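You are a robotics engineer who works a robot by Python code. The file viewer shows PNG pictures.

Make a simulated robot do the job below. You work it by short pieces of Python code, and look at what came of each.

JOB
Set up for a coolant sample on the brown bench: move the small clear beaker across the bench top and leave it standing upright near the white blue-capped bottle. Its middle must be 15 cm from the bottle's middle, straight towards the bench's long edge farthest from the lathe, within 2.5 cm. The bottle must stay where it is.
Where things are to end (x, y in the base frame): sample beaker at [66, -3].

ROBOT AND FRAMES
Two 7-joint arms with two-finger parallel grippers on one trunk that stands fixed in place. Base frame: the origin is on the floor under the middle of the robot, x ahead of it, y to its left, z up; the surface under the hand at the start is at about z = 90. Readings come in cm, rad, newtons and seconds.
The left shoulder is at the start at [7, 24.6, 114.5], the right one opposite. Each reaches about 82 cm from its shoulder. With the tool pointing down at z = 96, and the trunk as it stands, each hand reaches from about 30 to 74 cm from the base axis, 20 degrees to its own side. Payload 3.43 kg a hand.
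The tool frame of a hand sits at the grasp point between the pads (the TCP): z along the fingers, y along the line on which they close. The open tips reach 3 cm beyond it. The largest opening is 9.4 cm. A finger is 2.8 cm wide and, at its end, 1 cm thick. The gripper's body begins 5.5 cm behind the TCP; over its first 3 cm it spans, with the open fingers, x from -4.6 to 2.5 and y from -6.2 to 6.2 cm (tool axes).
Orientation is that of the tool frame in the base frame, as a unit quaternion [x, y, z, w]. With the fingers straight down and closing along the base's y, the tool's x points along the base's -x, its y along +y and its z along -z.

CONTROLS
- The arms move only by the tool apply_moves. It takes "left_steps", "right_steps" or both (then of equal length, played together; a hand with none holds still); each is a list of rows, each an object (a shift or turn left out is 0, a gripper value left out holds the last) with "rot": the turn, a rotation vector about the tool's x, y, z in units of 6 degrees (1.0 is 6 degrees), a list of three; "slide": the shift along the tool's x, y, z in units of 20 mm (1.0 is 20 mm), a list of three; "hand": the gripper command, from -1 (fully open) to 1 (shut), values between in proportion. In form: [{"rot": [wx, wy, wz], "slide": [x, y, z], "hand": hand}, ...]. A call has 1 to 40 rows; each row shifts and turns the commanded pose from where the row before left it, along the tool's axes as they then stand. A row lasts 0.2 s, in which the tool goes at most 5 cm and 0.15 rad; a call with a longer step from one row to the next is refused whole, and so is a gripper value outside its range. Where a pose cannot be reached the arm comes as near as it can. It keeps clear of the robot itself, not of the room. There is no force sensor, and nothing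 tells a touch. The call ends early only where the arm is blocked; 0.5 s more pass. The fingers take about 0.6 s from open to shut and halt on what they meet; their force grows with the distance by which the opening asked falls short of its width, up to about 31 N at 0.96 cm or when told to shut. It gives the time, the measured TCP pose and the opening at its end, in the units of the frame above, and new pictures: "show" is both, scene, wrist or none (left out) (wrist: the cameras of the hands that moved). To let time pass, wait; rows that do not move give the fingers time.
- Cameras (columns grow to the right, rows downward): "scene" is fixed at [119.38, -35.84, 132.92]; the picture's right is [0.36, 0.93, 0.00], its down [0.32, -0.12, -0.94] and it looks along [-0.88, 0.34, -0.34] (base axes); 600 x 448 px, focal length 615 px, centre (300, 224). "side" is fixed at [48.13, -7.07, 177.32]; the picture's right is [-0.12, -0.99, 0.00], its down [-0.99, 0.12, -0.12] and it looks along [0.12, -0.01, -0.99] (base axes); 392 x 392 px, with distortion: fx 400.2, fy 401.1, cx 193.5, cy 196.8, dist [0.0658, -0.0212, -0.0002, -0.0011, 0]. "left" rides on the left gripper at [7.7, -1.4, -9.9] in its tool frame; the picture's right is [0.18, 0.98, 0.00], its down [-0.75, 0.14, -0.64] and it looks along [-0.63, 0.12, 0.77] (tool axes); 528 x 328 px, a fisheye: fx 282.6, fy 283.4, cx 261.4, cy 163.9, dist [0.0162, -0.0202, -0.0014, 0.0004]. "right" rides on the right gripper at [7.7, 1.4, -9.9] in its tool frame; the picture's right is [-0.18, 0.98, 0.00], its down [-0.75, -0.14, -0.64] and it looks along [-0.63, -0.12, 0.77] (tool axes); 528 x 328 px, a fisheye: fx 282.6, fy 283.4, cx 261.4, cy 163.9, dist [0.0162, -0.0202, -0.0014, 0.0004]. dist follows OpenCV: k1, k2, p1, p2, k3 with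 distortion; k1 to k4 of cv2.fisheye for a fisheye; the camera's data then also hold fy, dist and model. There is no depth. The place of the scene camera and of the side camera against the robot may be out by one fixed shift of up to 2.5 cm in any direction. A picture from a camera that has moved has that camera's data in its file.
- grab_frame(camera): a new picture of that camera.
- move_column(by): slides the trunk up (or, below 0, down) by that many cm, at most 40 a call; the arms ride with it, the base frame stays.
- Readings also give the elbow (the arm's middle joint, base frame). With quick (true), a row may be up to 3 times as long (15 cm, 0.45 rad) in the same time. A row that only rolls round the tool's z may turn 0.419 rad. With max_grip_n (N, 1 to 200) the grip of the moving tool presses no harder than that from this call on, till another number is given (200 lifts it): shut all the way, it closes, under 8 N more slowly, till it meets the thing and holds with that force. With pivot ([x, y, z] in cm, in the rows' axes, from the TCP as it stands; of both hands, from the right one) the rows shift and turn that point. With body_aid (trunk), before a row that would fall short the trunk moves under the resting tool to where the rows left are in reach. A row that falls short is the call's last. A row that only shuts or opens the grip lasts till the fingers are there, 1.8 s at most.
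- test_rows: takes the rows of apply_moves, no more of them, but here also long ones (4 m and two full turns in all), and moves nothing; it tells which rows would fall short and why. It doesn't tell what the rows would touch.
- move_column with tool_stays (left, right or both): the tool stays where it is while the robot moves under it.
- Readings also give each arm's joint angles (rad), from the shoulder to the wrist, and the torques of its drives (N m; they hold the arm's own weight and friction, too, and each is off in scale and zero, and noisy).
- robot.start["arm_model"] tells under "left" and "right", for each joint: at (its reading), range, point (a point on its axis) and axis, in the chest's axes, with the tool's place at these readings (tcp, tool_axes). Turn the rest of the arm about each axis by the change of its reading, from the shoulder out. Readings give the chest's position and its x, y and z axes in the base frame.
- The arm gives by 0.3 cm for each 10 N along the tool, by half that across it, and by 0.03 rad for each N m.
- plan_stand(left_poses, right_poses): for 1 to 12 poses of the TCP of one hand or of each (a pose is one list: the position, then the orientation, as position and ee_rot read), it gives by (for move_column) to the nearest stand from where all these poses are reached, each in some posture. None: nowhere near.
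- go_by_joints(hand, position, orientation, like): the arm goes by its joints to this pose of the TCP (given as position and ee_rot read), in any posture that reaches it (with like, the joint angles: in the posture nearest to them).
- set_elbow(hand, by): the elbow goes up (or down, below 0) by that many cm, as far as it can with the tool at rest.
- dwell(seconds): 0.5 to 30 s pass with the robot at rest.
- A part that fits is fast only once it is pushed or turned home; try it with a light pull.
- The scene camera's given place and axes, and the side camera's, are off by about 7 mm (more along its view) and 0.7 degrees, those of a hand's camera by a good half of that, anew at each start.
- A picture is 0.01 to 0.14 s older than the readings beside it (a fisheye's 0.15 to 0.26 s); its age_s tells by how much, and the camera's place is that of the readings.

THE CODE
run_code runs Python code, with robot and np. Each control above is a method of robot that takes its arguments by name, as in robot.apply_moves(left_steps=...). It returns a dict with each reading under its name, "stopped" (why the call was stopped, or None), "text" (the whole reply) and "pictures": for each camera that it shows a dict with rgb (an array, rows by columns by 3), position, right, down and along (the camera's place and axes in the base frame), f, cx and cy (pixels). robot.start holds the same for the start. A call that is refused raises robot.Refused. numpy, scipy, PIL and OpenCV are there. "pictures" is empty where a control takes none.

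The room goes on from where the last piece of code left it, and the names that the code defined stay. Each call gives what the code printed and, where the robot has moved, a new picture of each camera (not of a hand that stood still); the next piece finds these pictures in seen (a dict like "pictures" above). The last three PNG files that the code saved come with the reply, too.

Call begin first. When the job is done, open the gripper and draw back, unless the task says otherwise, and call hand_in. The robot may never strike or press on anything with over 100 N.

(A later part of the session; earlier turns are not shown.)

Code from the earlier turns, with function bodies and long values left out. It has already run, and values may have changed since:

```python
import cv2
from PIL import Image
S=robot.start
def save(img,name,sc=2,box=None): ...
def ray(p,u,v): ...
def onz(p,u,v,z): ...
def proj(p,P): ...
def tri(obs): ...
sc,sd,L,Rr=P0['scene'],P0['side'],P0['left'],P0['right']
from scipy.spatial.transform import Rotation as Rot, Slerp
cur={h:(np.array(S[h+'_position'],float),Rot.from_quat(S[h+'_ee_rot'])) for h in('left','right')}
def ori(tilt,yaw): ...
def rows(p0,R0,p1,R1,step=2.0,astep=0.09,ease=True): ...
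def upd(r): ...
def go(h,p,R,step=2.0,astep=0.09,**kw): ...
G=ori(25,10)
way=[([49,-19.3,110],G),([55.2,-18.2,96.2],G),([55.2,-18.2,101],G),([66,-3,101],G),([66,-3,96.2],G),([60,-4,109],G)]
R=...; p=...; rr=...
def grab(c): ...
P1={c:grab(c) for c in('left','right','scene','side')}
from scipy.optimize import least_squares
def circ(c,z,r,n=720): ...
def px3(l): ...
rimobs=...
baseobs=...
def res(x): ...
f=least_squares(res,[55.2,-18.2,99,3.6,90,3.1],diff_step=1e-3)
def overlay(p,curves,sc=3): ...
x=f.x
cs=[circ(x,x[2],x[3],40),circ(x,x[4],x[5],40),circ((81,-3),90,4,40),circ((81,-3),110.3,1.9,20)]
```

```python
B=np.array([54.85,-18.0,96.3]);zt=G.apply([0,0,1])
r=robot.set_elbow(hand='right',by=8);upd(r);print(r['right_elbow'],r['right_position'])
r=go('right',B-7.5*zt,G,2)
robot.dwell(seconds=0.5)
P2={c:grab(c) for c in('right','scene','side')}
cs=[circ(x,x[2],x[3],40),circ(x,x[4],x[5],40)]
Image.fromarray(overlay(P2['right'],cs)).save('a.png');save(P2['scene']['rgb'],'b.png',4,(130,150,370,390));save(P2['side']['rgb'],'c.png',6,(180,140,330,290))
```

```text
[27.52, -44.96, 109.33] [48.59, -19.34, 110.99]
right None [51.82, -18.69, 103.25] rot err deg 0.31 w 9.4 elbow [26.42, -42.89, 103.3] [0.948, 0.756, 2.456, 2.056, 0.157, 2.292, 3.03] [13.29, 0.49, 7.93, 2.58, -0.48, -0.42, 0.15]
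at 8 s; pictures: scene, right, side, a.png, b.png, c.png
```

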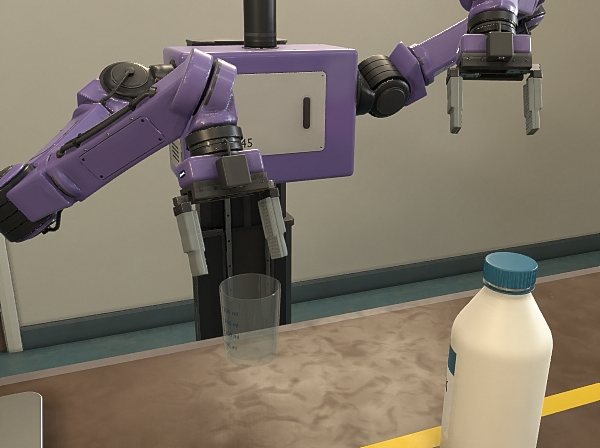

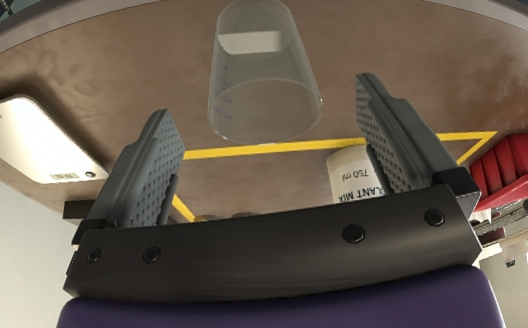

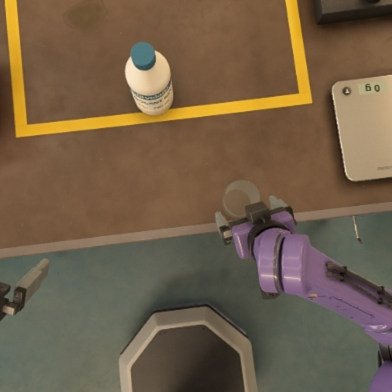

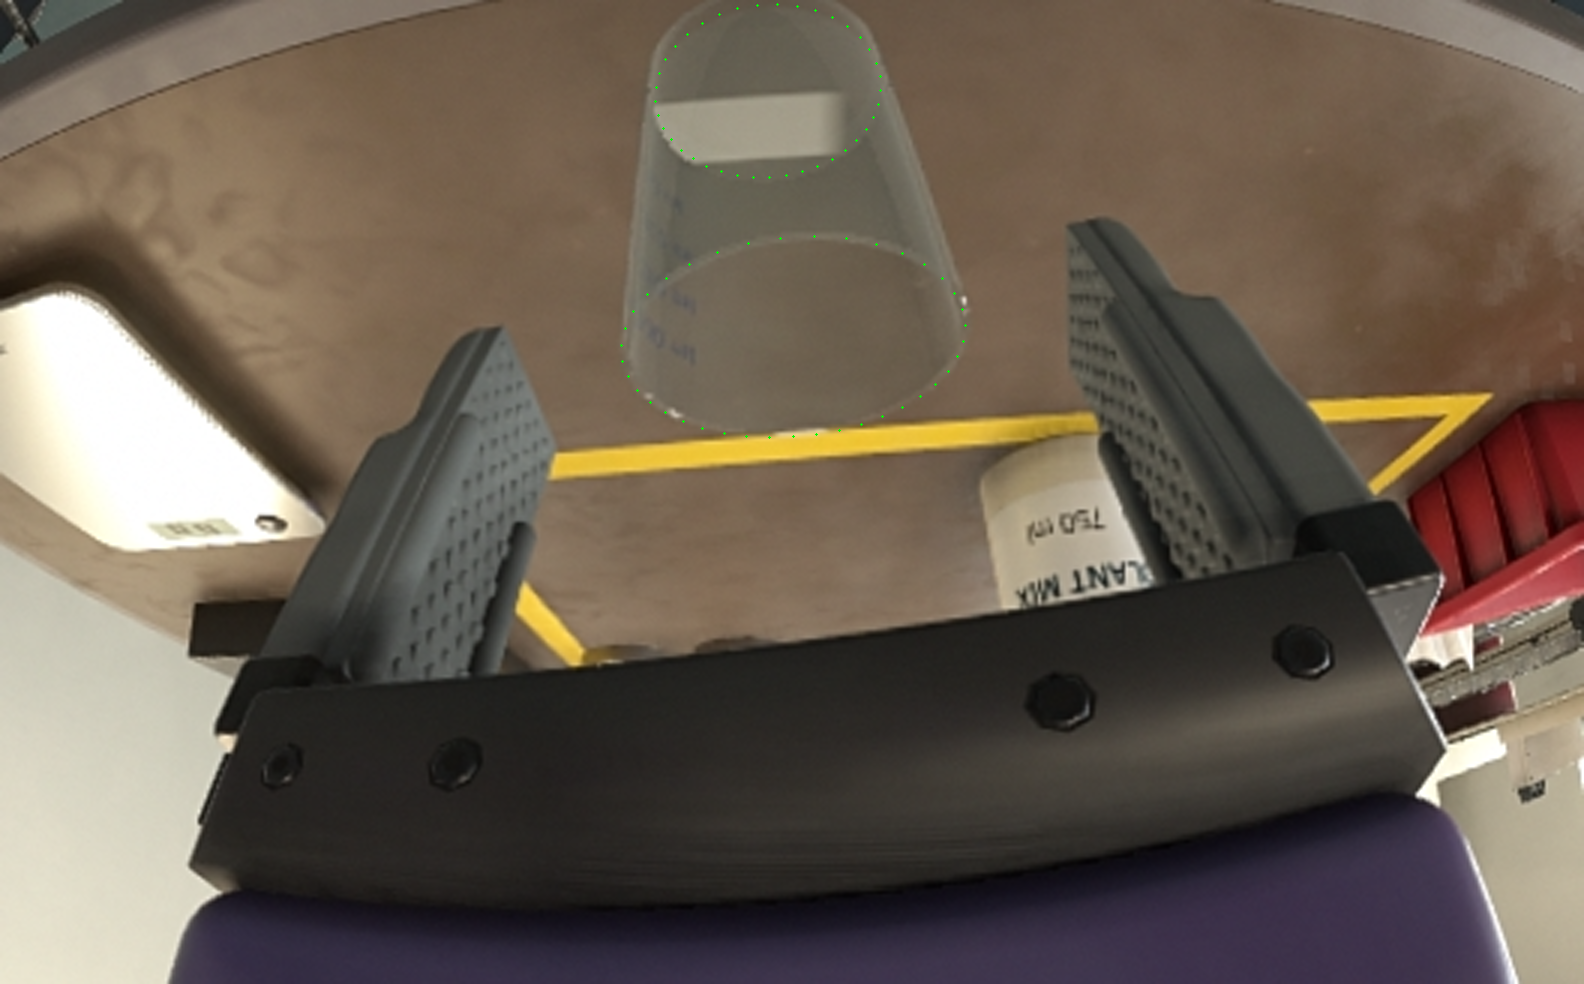

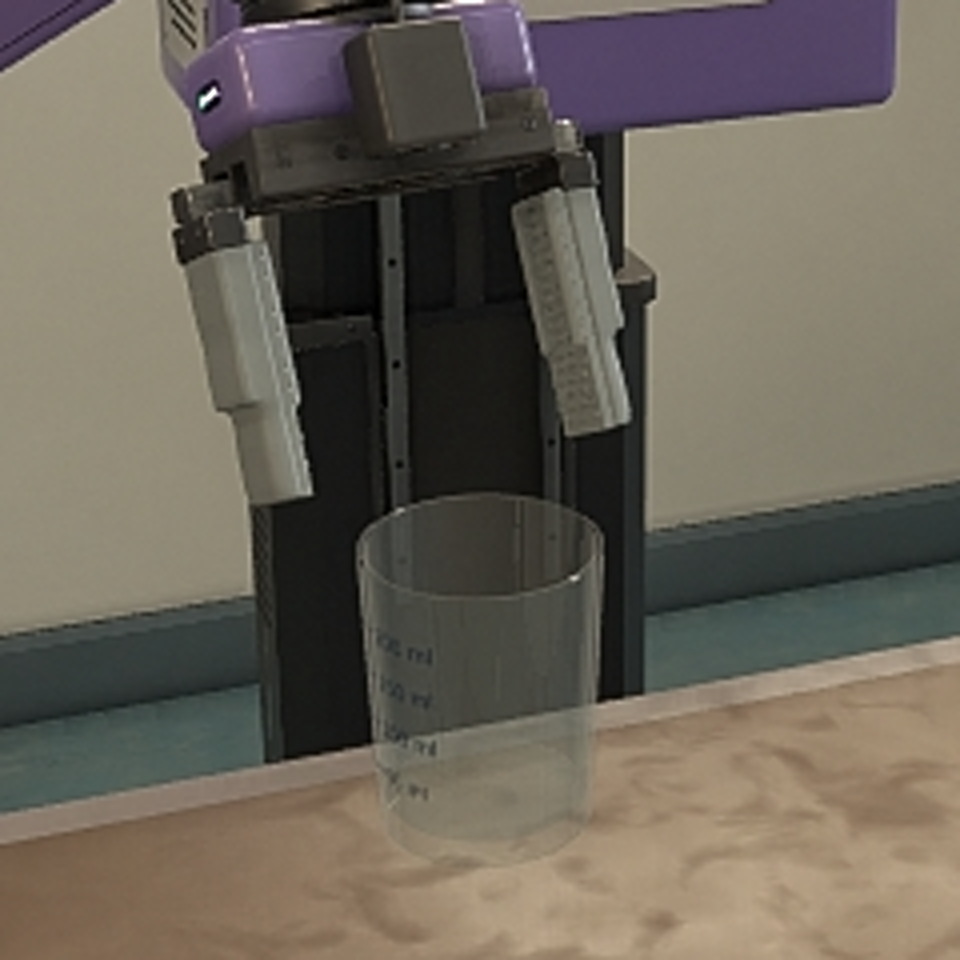

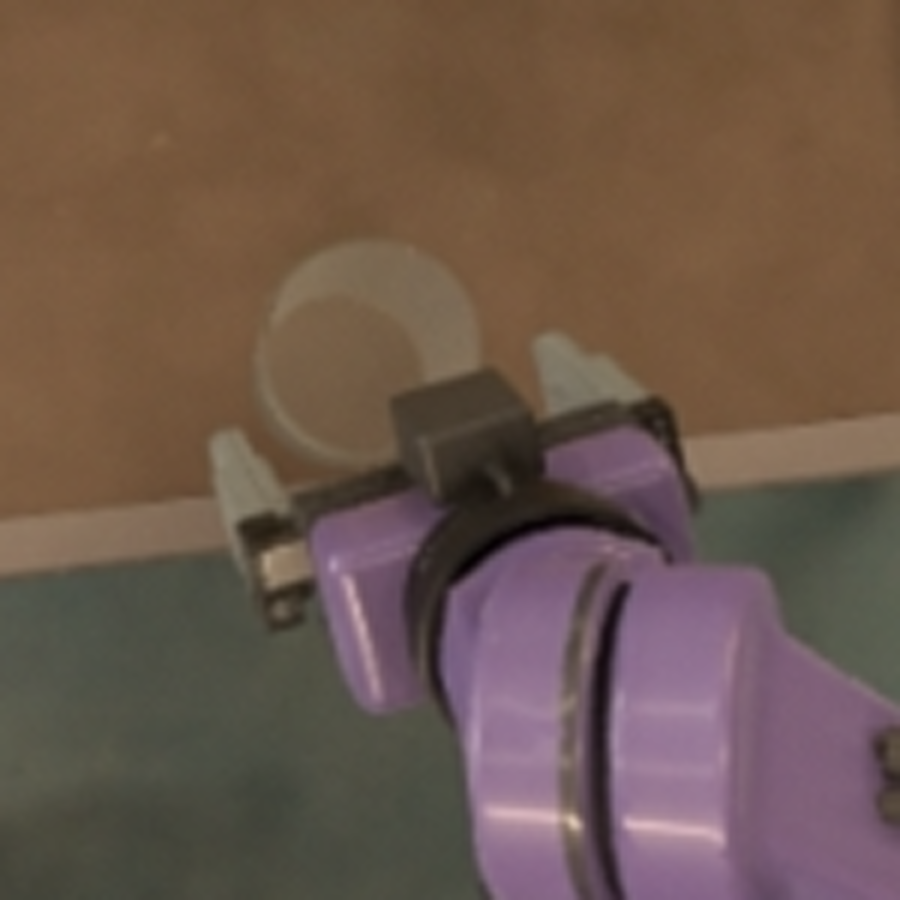

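```python
G=ori(25,25);zt=G.apply([0,0,1]);B=np.array([54.8,-18.0,96.3])
r=go('right',B-7.5*zt,G,2,0.06)
r=robot.set_elbow(hand='right',by=8);upd(r);print(r['right_elbow'],r['right_position'],r['right_joint angles'])
G2=ori(25,35)
way=[(B,G),(B+[0,0,4],G),([66,-3,100.3],G2),([66,-3,96.3],G2),(np.array([66,-3,96.3])-12*G2.apply([0,0,1]),G2)]
rr=[];p,R=cur['right']
for q,Q in way:
    rr+=rows(p,R,q,Q,4,0.14,False);p,R=q,Q
print(robot.test_rows(right_steps=rr)['text'])
r=go('right',B-3.5*zt,G,1.2)
robot.dwell(seconds=0.5)
P2={c:grab(c) for c in('right','scene','side')}
Image.fromarray(overlay(P2['right'],cs)).save('a.png');save(P2['scene']['rgb'],'b.png',4,(130,150,370,390));save(P2['side']['rgb'],'c.png',6,(180,140,330,290))
```

```text
right None [51.88, -19.19, 102.87] rot err deg 0.41 w 9.4 elbow [25.33, -44.18, 102.91] [0.887, 0.787, 2.538, 2.037, 0.328, 2.178, 2.794] [13.08, 2.04, 7.75, 2.43, -0.22, -0.37, 0.1]
[25.0, -46.11, 106.75] [51.89, -19.19, 102.84] [1.056, 0.918, 2.323, 2.037, 0.567, 1.967, 2.976]
every row is in reach
right None [53.45, -18.72, 99.57] rot err deg 0.15 w 9.4 elbow [25.09, -45.47, 105.32] [0.998, 0.881, 2.297, 1.988, 0.531, 1.887, 2.998] [13.37, 1.54, 8.57, 2.82, -0.36, -0.4, 0.15]
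at 13 s; pictures: scene, right, side, a.png, b.png, c.png
```

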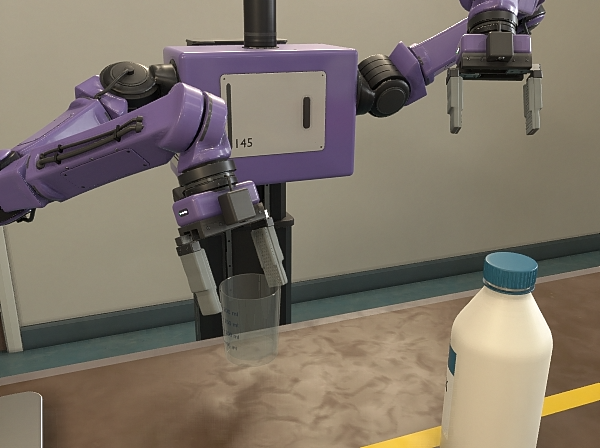

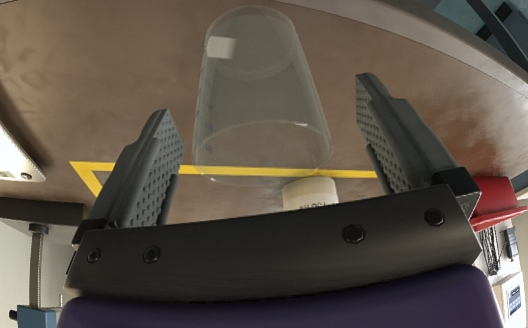

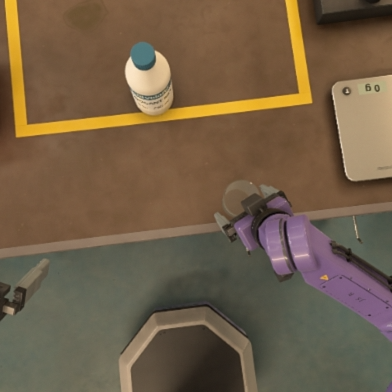

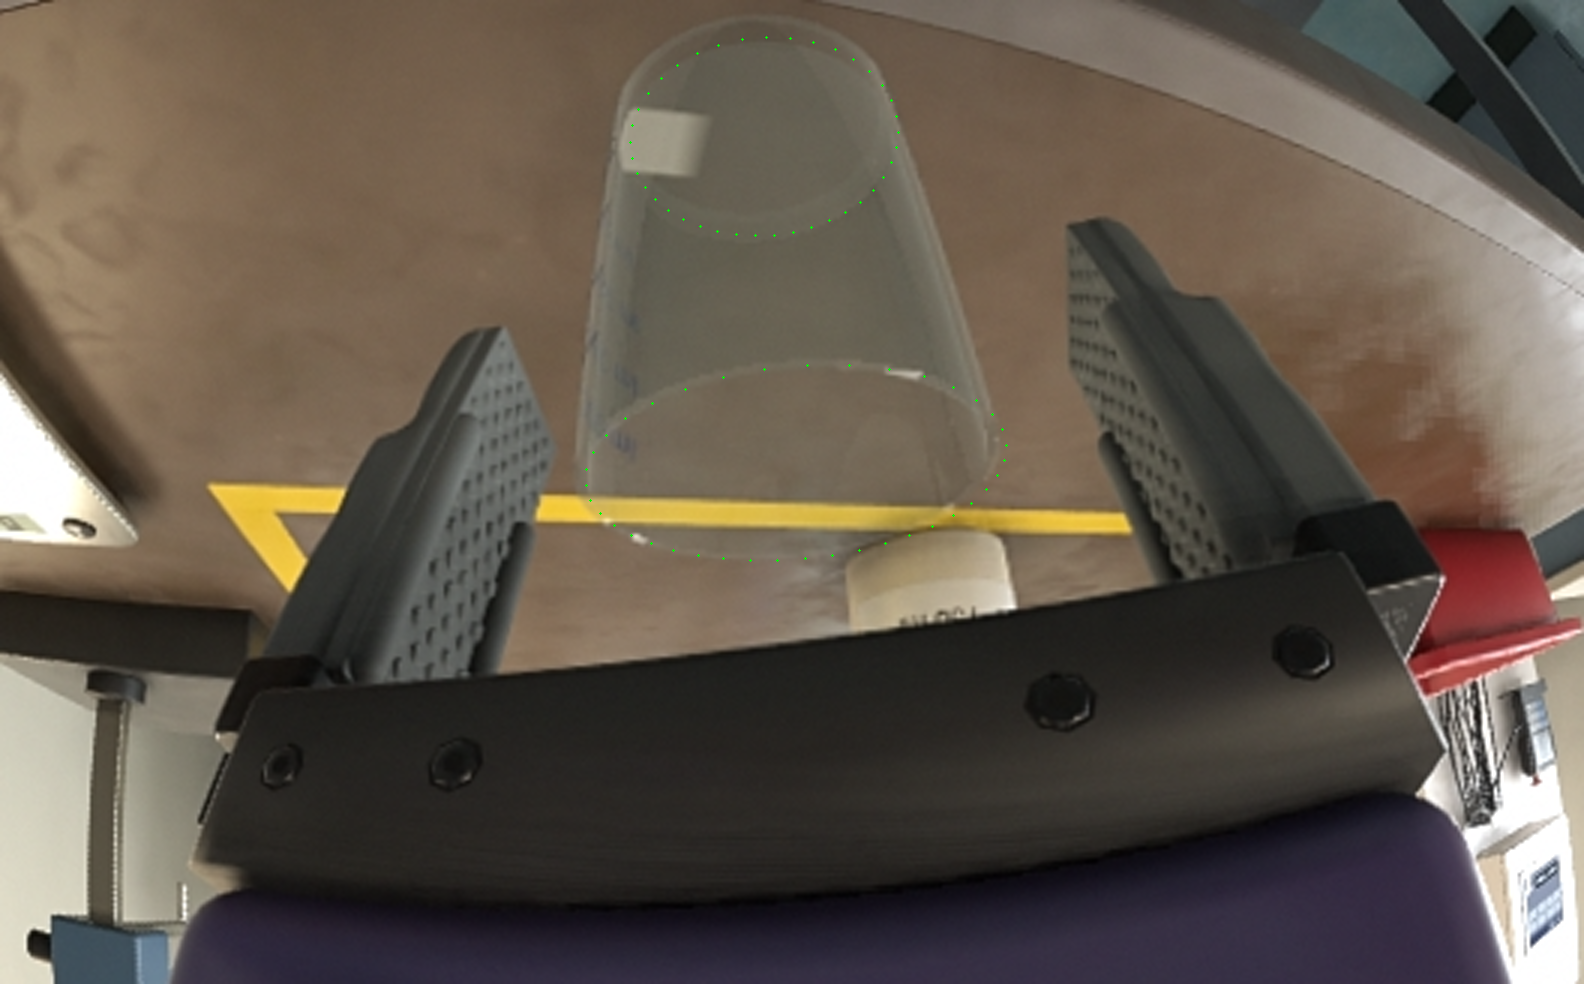

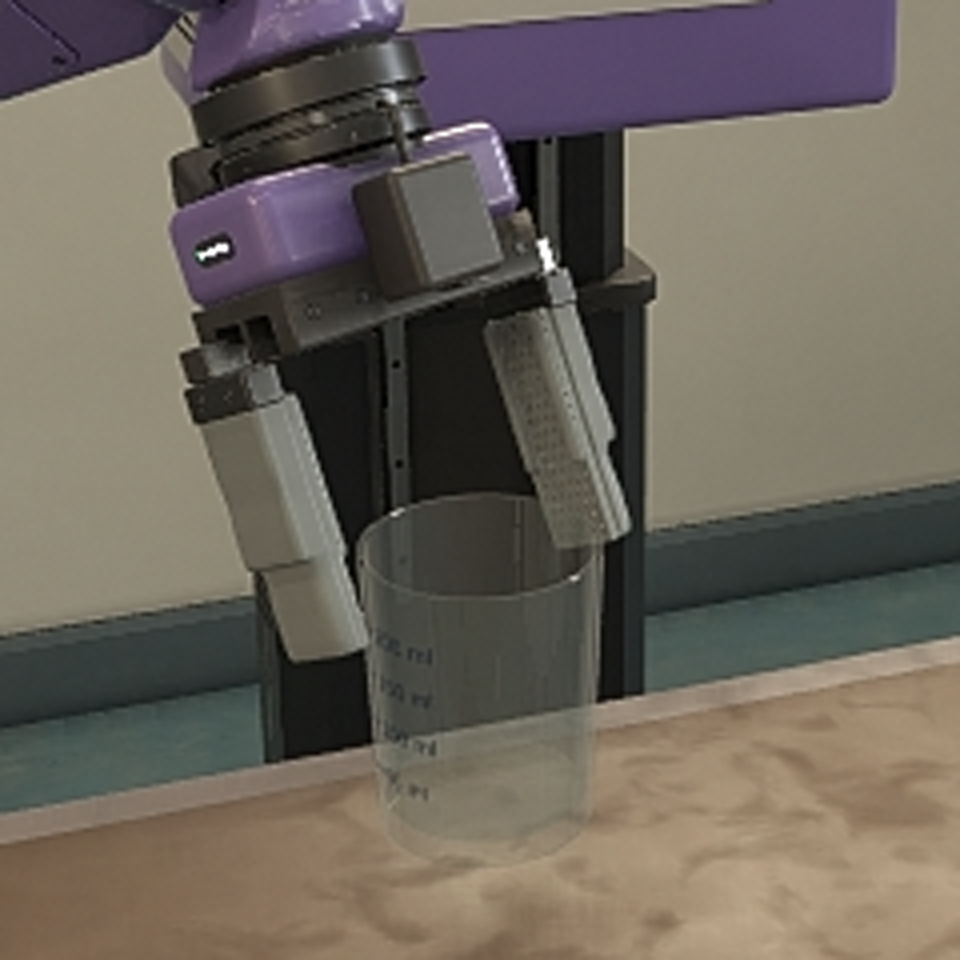

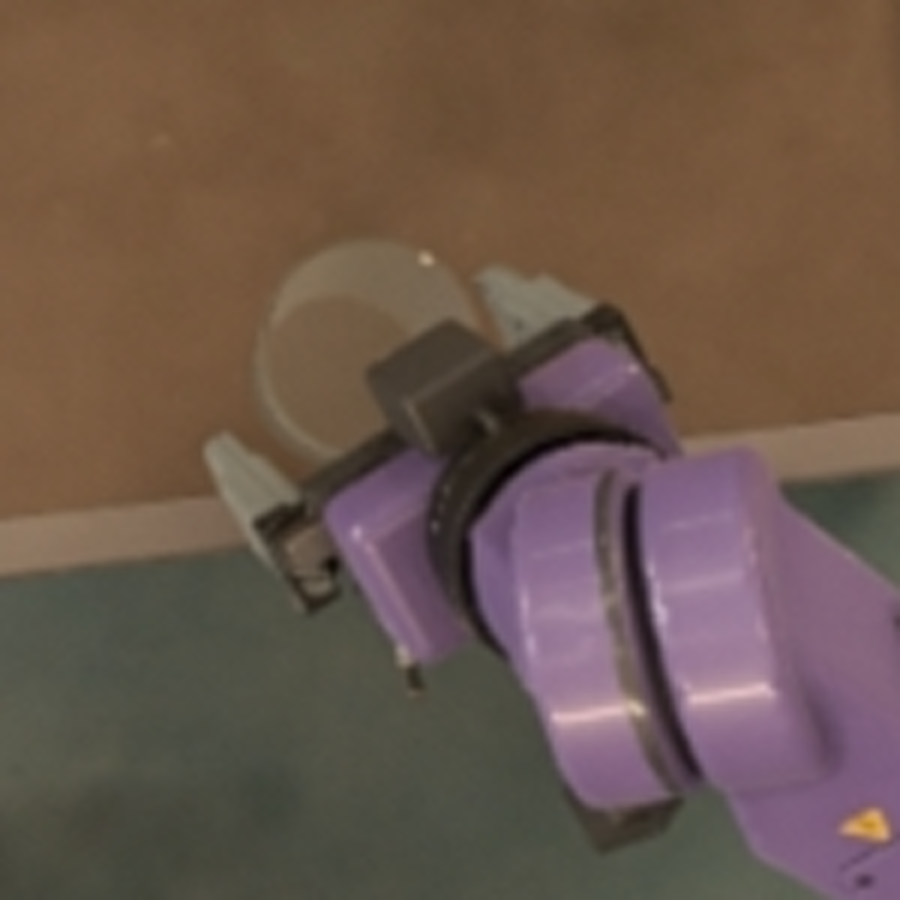

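```python
B=np.array([54.8,-18.0,96.3])-0.2*G.apply([0,1,0])
r=go('right',B,G,1.0)
r=robot.apply_moves(right_steps=[{'hand':0.0-0.72}],max_grip_n=7);upd(r);print(r['right_gripper_width'])
r=robot.apply_moves(right_steps=[{'hand':1.0},{},{},{}],max_grip_n=7);upd(r);print(r['text'])
r=robot.dwell(seconds=0.7);upd(r);print(r['right_gripper_width'],r['right_position'])
P3={c:grab(c) for c in('right','scene','side','left')}
Image.fromarray(overlay(P3['right'],cs)).save('a.png');save(P3['scene']['rgb'],'b.png',4,(130,150,370,390));save(P3['left']['rgb'],'c.png',6,(0,0,160,140))
```

```text
right None [54.73, -18.24, 96.31] rot err deg 0.15 w 9.4 elbow [25.26, -44.91, 103.94] [0.951, 0.843, 2.272, 1.93, 0.501, 1.81, 3.009] [13.69, 1.6, 8.81, 3.17, -0.32, -0.4, 0.13]
8.17
clock: 17.2
left_position: [48.15, 20.07, 116.26]
left_ee_rot: [0.208, 0.943, -0.056, 0.253]
left_gripper_width: 9.4
left_joint angles: [2.684, 1.019, 0.897, 2.07, -0.819, -1.365, 0.871]
left_joint torques: [10.16, -5.77, 7.24, -4.33, -0.2, 0.33, 0.16]
left_elbow: [16.34, 48.24, 129.04]
right_position: [54.72, -18.21, 96.43]
right_ee_rot: [-0.213, 0.953, 0.047, 0.211]
right_gripper_width: 7.46
right_joint angles: [0.951, 0.845, 2.272, 1.93, 0.506, 1.808, 3.002]
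right_joint torques: [13.8, 1.37, 8.62, 3.0, -0.3, -0.35, 0.12]
right_elbow: [25.04, -44.88, 103.62]
right joints allow a turn about the tool's z of: [0.175, -6.283]
trunk travel left (down, up): [-72.5, 11.5]
chest position: [-0.01, -0.12, 114.42]
chest axes: [[1.0, 0.0, -0.0001], [0.0, 1.0, 0.0], [0.0001, 0.0, 1.0]]
7.46 [54.72, -18.21, 96.43]
at 18 s; pictures: scene, right, side, a.png, b.png, c.png
```

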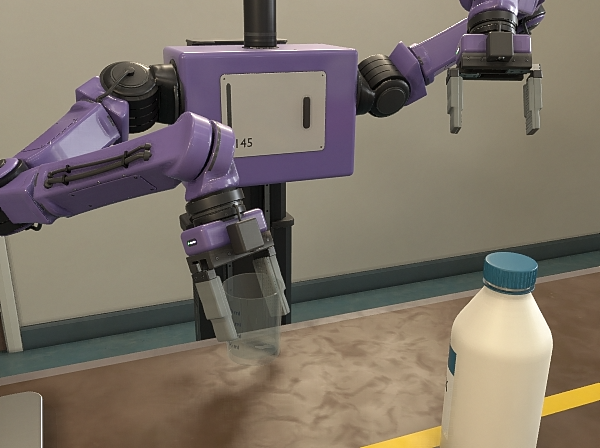

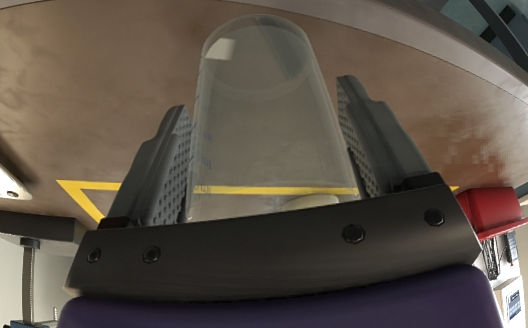

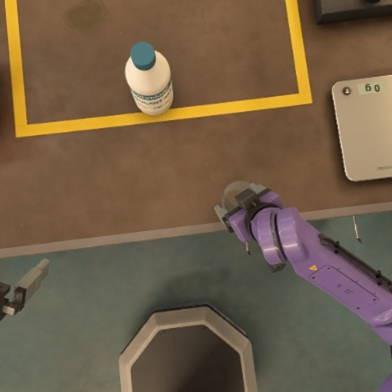

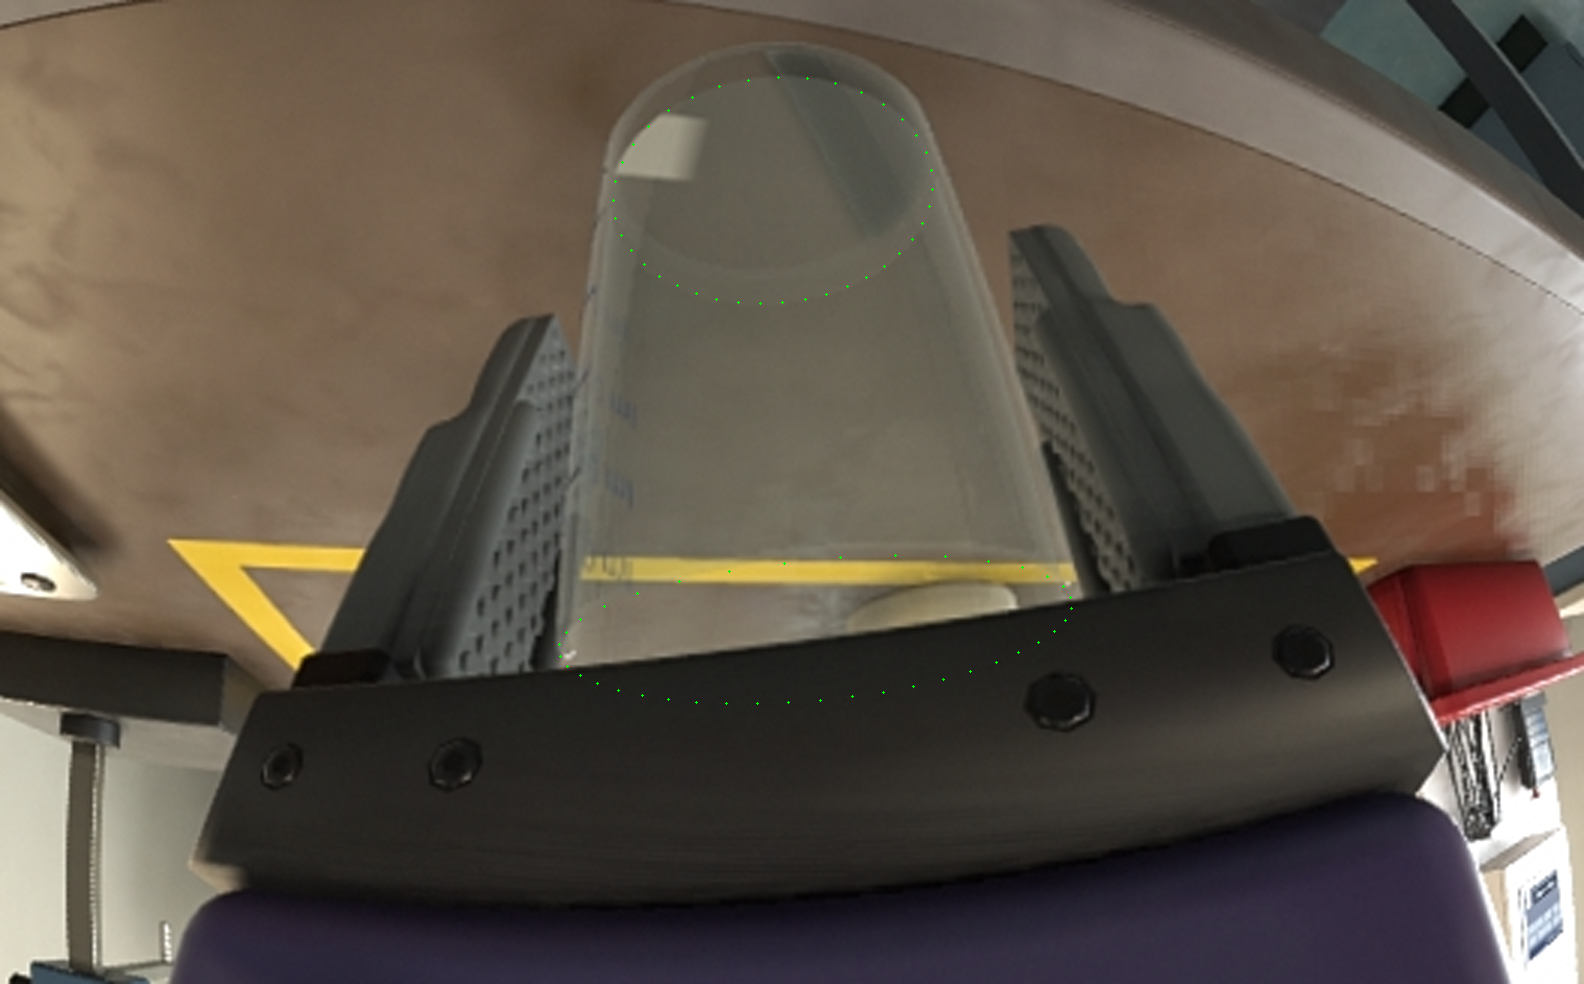

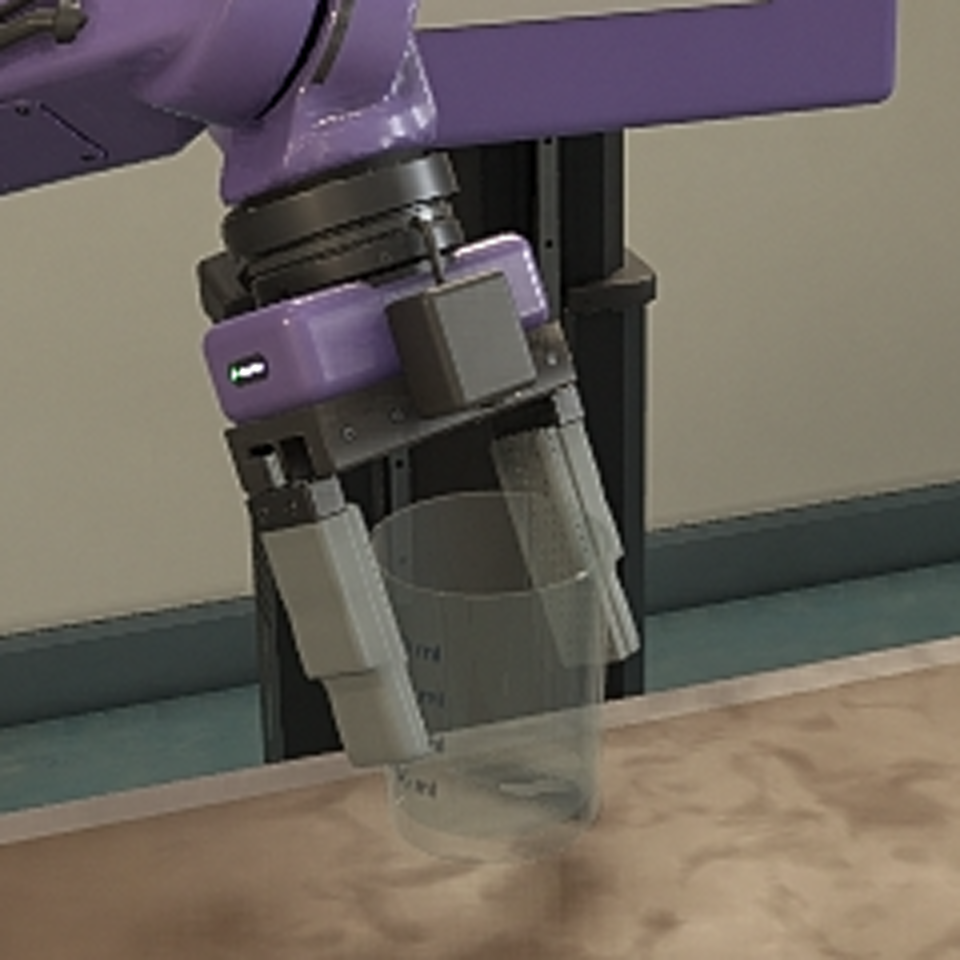

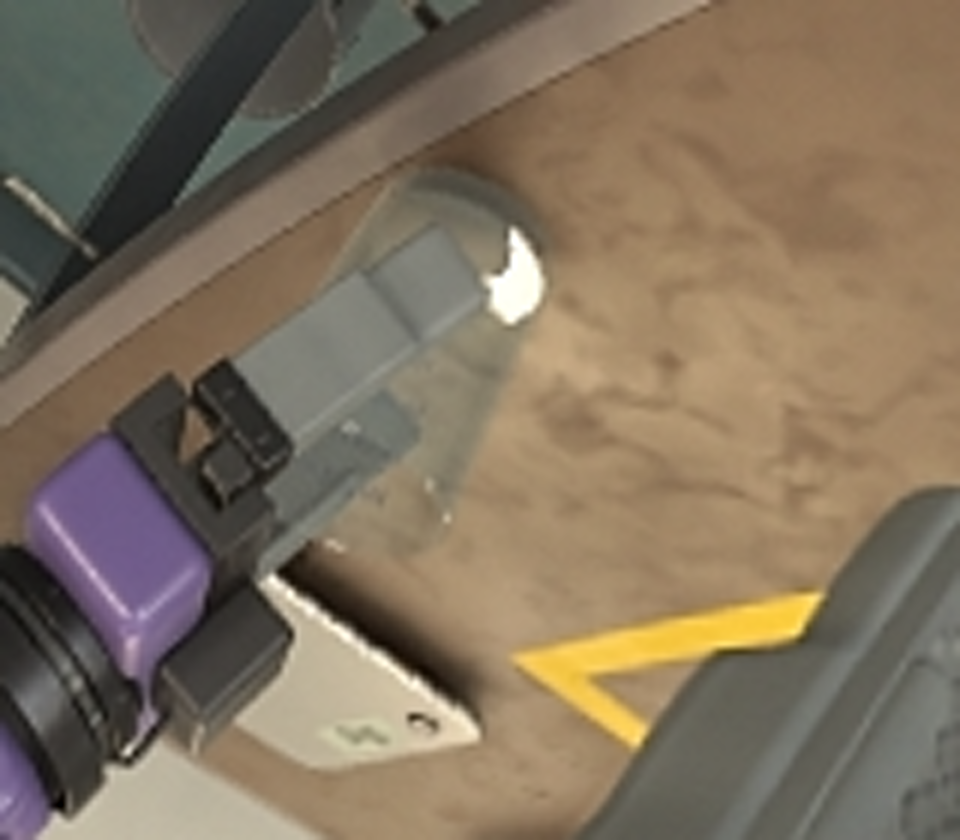

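```python
gp=cur['right'][0].copy();gR=cur['right'][1]
r=go('right',gp+[0,0,3.5],G,0.8)
r=robot.dwell(seconds=0.7);upd(r);print(r['right_gripper_width'])
P4={c:grab(c) for c in('right','scene','side','left')}
save(P4['right']['rgb'],'a.png',2);save(P4['scene']['rgb'],'b.png',4,(130,150,370,390));save(P4['left']['rgb'],'c.png',6,(0,0,160,140))
```

```text
right None [54.73, -18.25, 99.79] rot err deg 0.28 w 7.46 elbow [26.17, -44.81, 105.38] [1.038, 0.84, 2.271, 1.925, 0.524, 1.89, 2.983] [14.92, 0.62, 8.78, 2.32, -0.28, -0.28, 0.08]
7.46
at 20 s; pictures: scene, right, side, a.png, b.png, c.png
```

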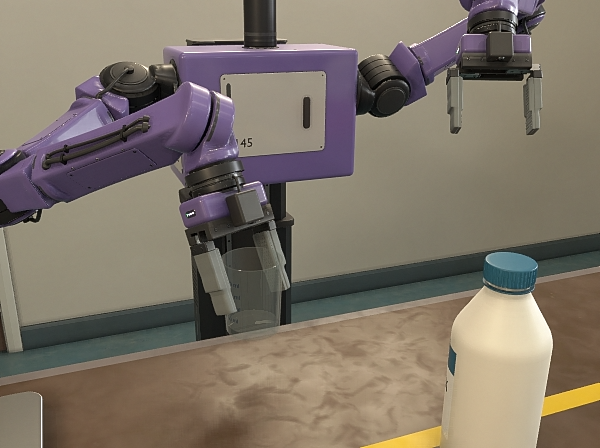

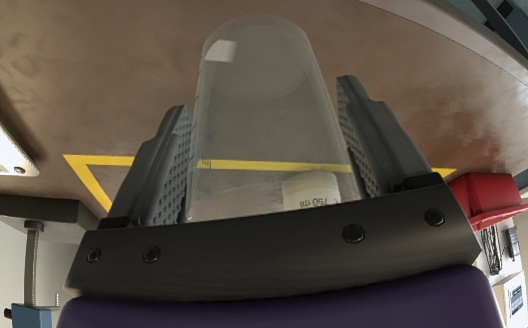

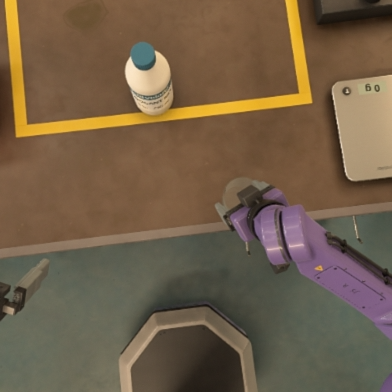

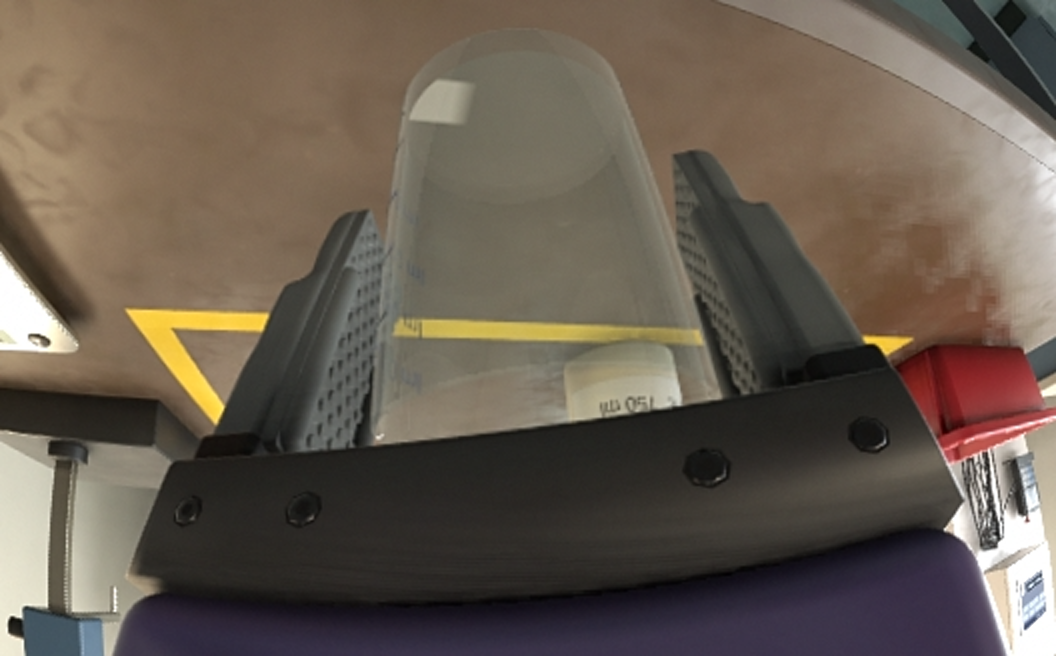

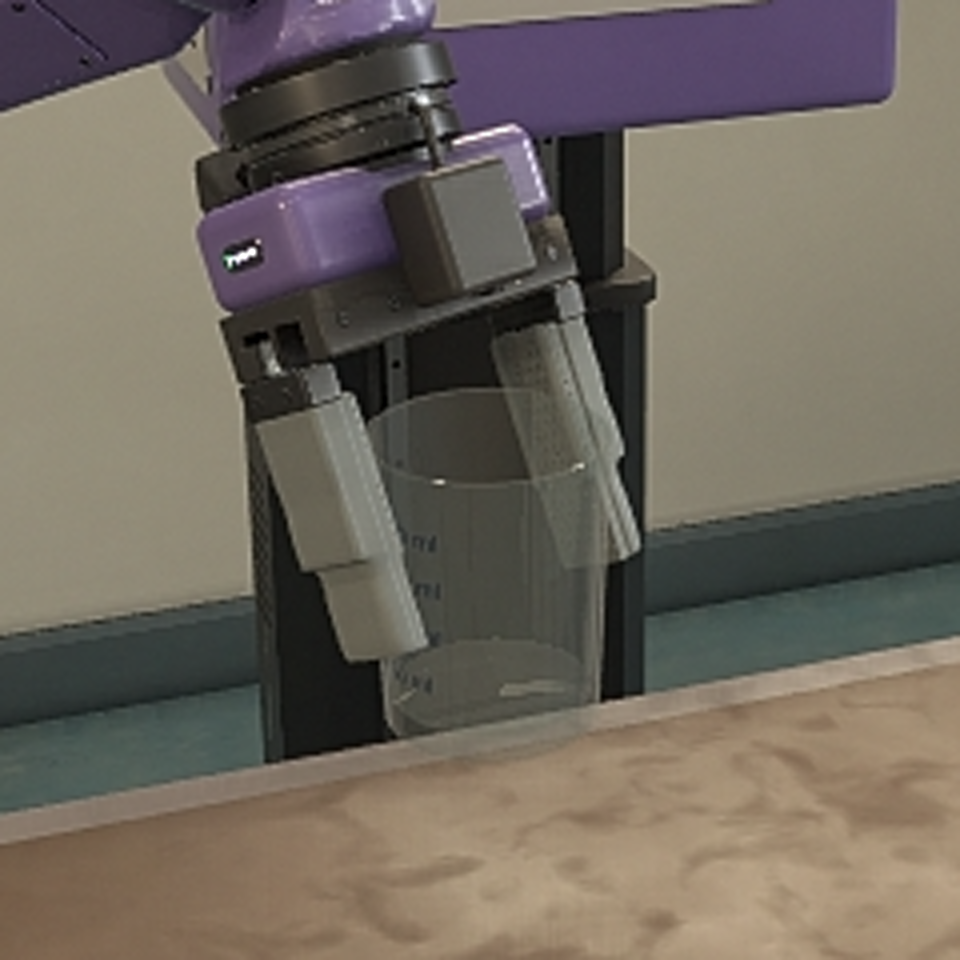

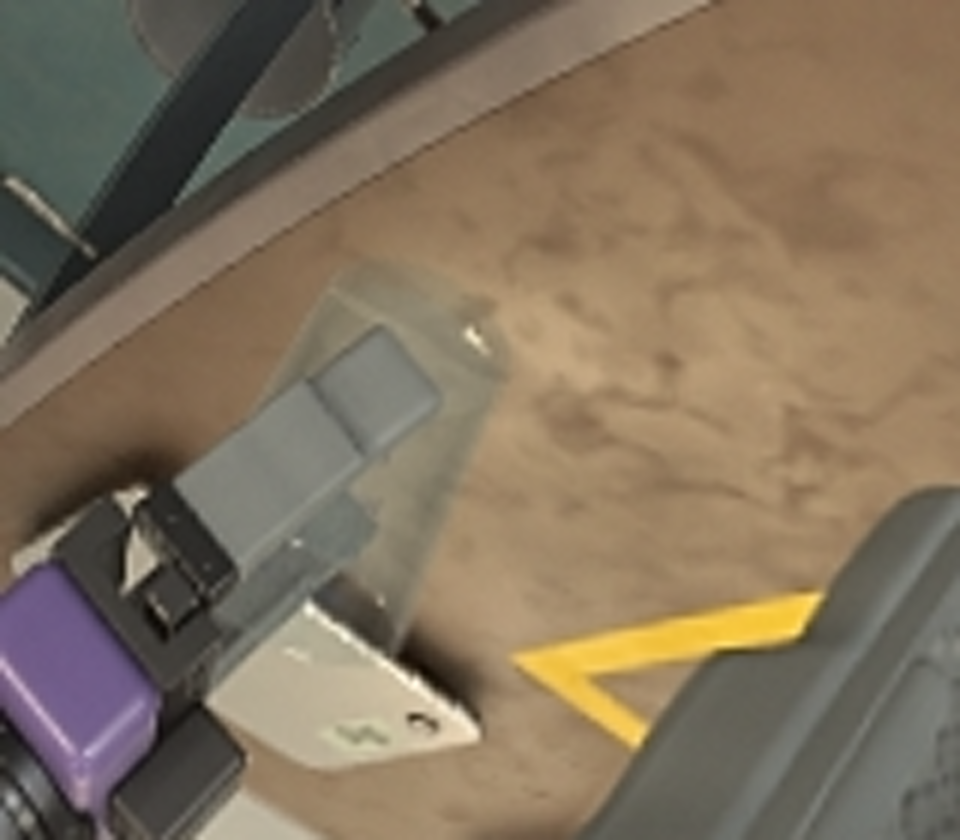

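```python
T=np.array([66.0,-3.05,gp[2]])
r=go('right',T+[0,0,3.5],G2,1.2)
r=go('right',T+[0,0,1.0],G2,0.7)
r=robot.dwell(seconds=0.7);upd(r);print(r['right_gripper_width'],r['right_position'],r['right_ee_rot'])
P5={c:grab(c) for c in('right','scene','side','left')}
ct=[circ((66,-3),91,3.1,40),circ((66,-3),100.2,3.55,40)]
save(P5['right']['rgb'],'a.png',2);save(P5['scene']['rgb'],'b.png',4,(300,180,560,448));Image.fromarray(overlay(P5['left'],ct,5)[:800,300:1400]).save('c.png')
```

```text
right None [65.91, -2.93, 99.94] rot err deg 0.07 w 7.46 elbow [35.16, -28.96, 107.99] [1.292, 0.232, 2.115, 1.182, 0.494, 1.754, 2.784] [19.65, -2.14, 7.65, 3.97, -0.25, -0.41, 0.13]
right None [66.03, -3.19, 97.39] rot err deg 0.32 w 7.46 elbow [34.58, -28.7, 106.62] [1.244, 0.236, 2.115, 1.182, 0.492, 1.705, 2.787] [19.3, -1.31, 7.53, 4.68, -0.28, -0.42, 0.14]
7.46 [66.03, -3.2, 97.4] [-0.296, 0.931, 0.065, 0.205]
at 28 s; pictures: scene, right, side, a.png, b.png, c.png
```

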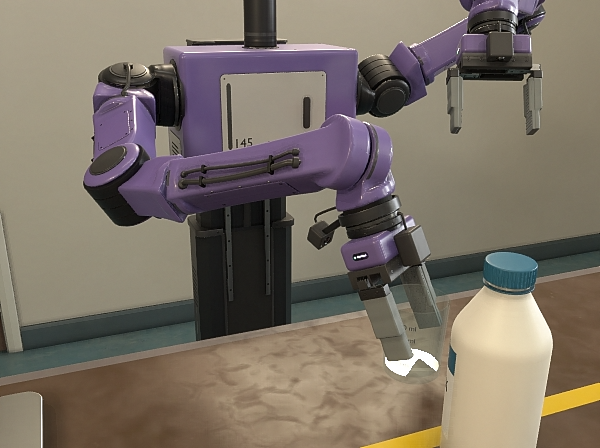

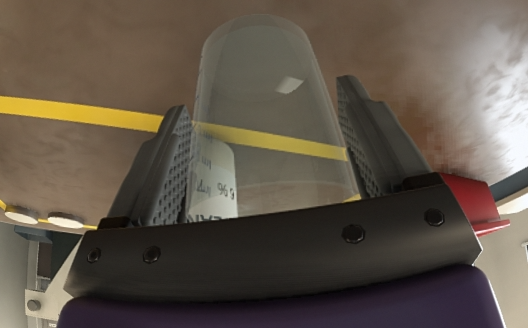

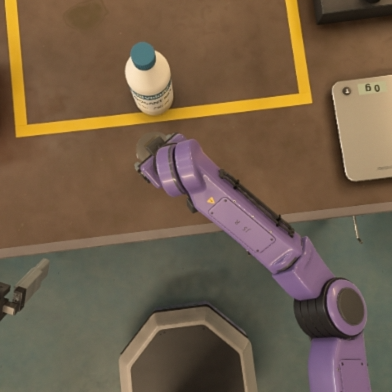

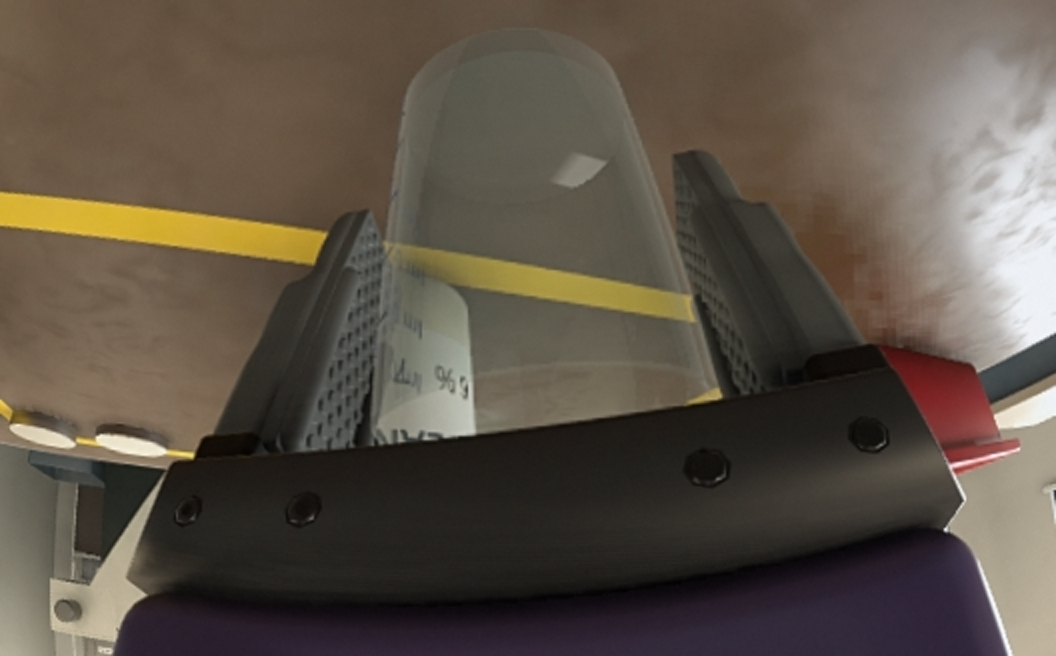

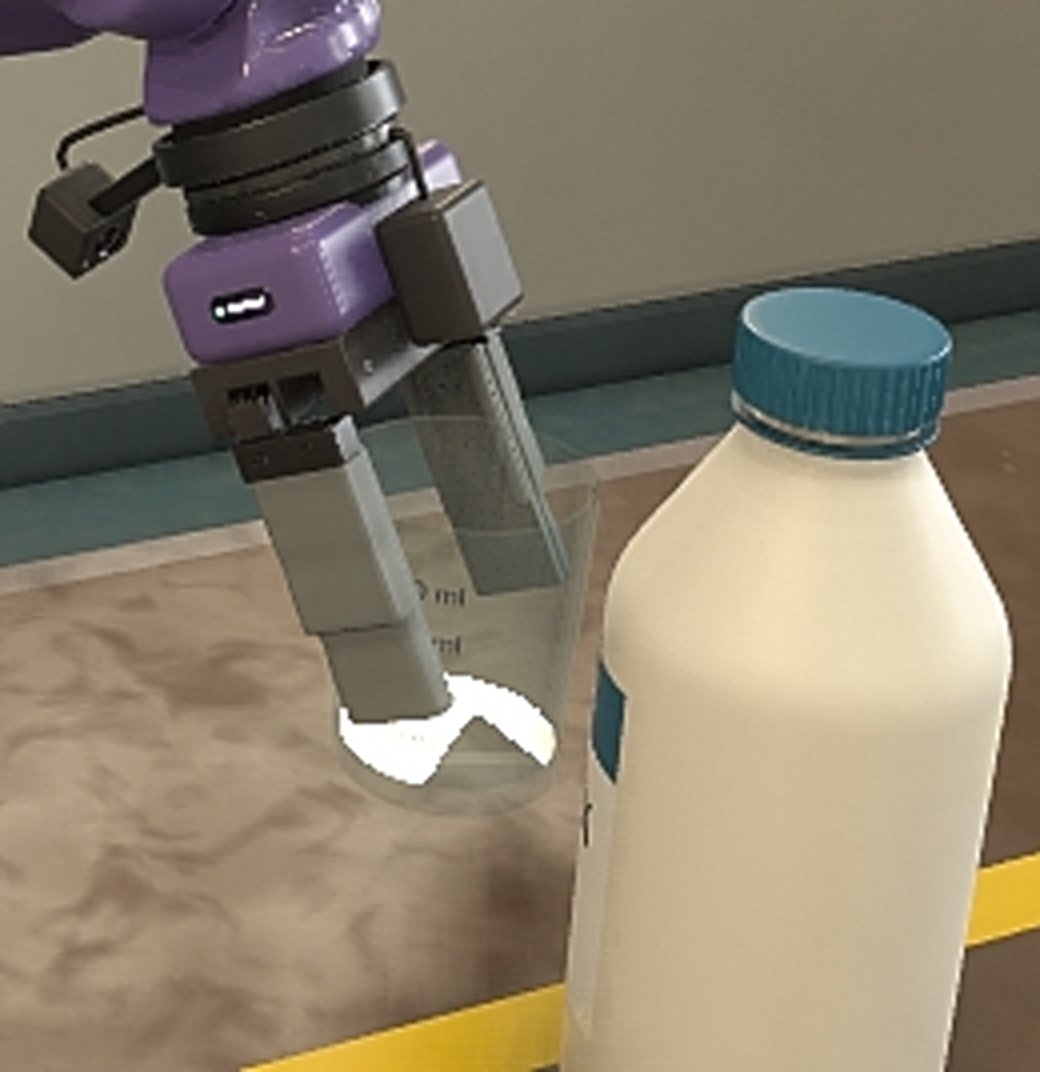

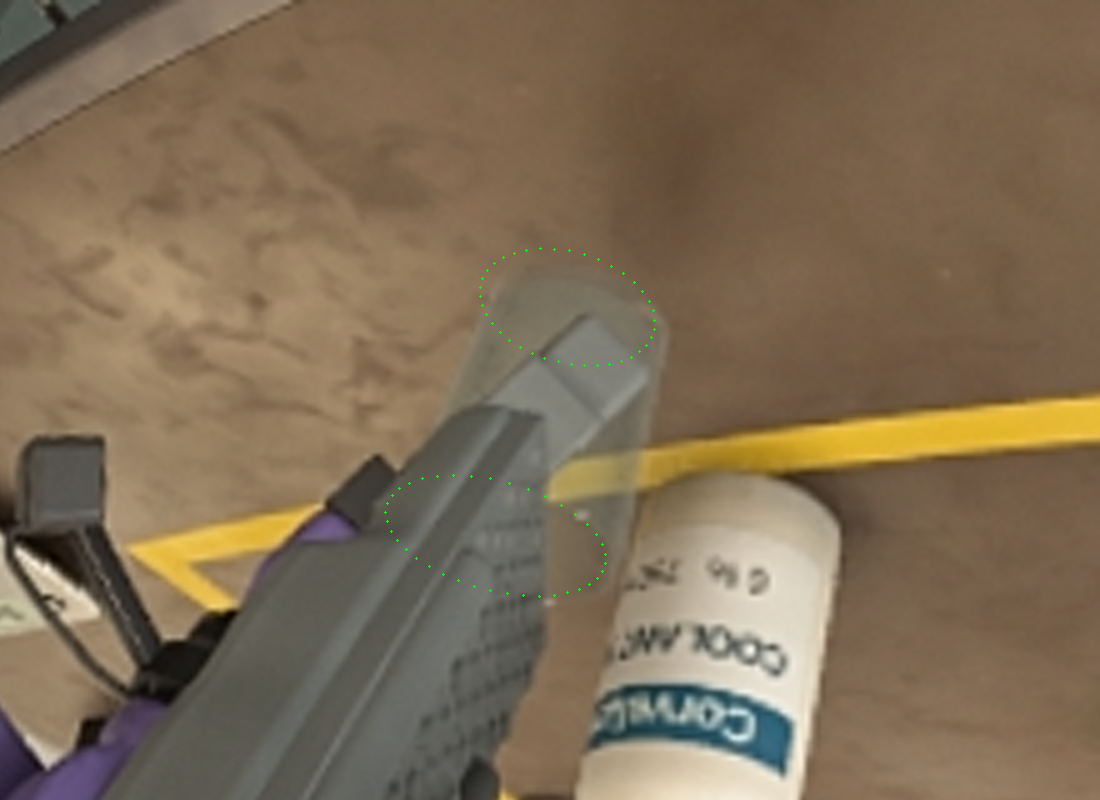

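```python
r=go('right',[65.85,-3.1,96.2],G2,0.3)
r=robot.dwell(seconds=0.6);upd(r);print(r['right_position'],r['right_gripper_width'],r['right_joint torques'])
P6={c:grab(c) for c in('right','scene')}
r=robot.apply_moves(right_steps=[{'hand':-0.66},{'hand':-0.76},{'hand':-0.88},{'hand':-1.0},{},{}]);upd(r);print(r['right_gripper_width'],r['right_position'])
r=robot.dwell(seconds=0.7);upd(r)
P7={c:grab(c) for c in('right','scene')}
save(np.vstack([P6['right']['rgb'],P7['right']['rgb']]),'a.png',2)
save(np.hstack([P6['scene']['rgb'][230:410,330:480],P7['scene']['rgb'][230:410,330:480]]),'b.png',5)
```

```text
right None [65.74, -2.98, 96.44] rot err deg 0.15 w 7.46 elbow [34.57, -29.31, 106.24] [1.222, 0.241, 2.112, 1.196, 0.48, 1.688, 2.81] [17.08, -1.56, 6.4, 4.44, -0.08, -0.05, 0.14]
[65.73, -2.98, 96.43] 7.46 [17.29, -1.65, 6.36, 4.01, -0.06, -0.04, 0.12]
9.41 [65.91, -2.92, 96.33]
at 32 s; pictures: scene, right, side, a.png, b.png
```

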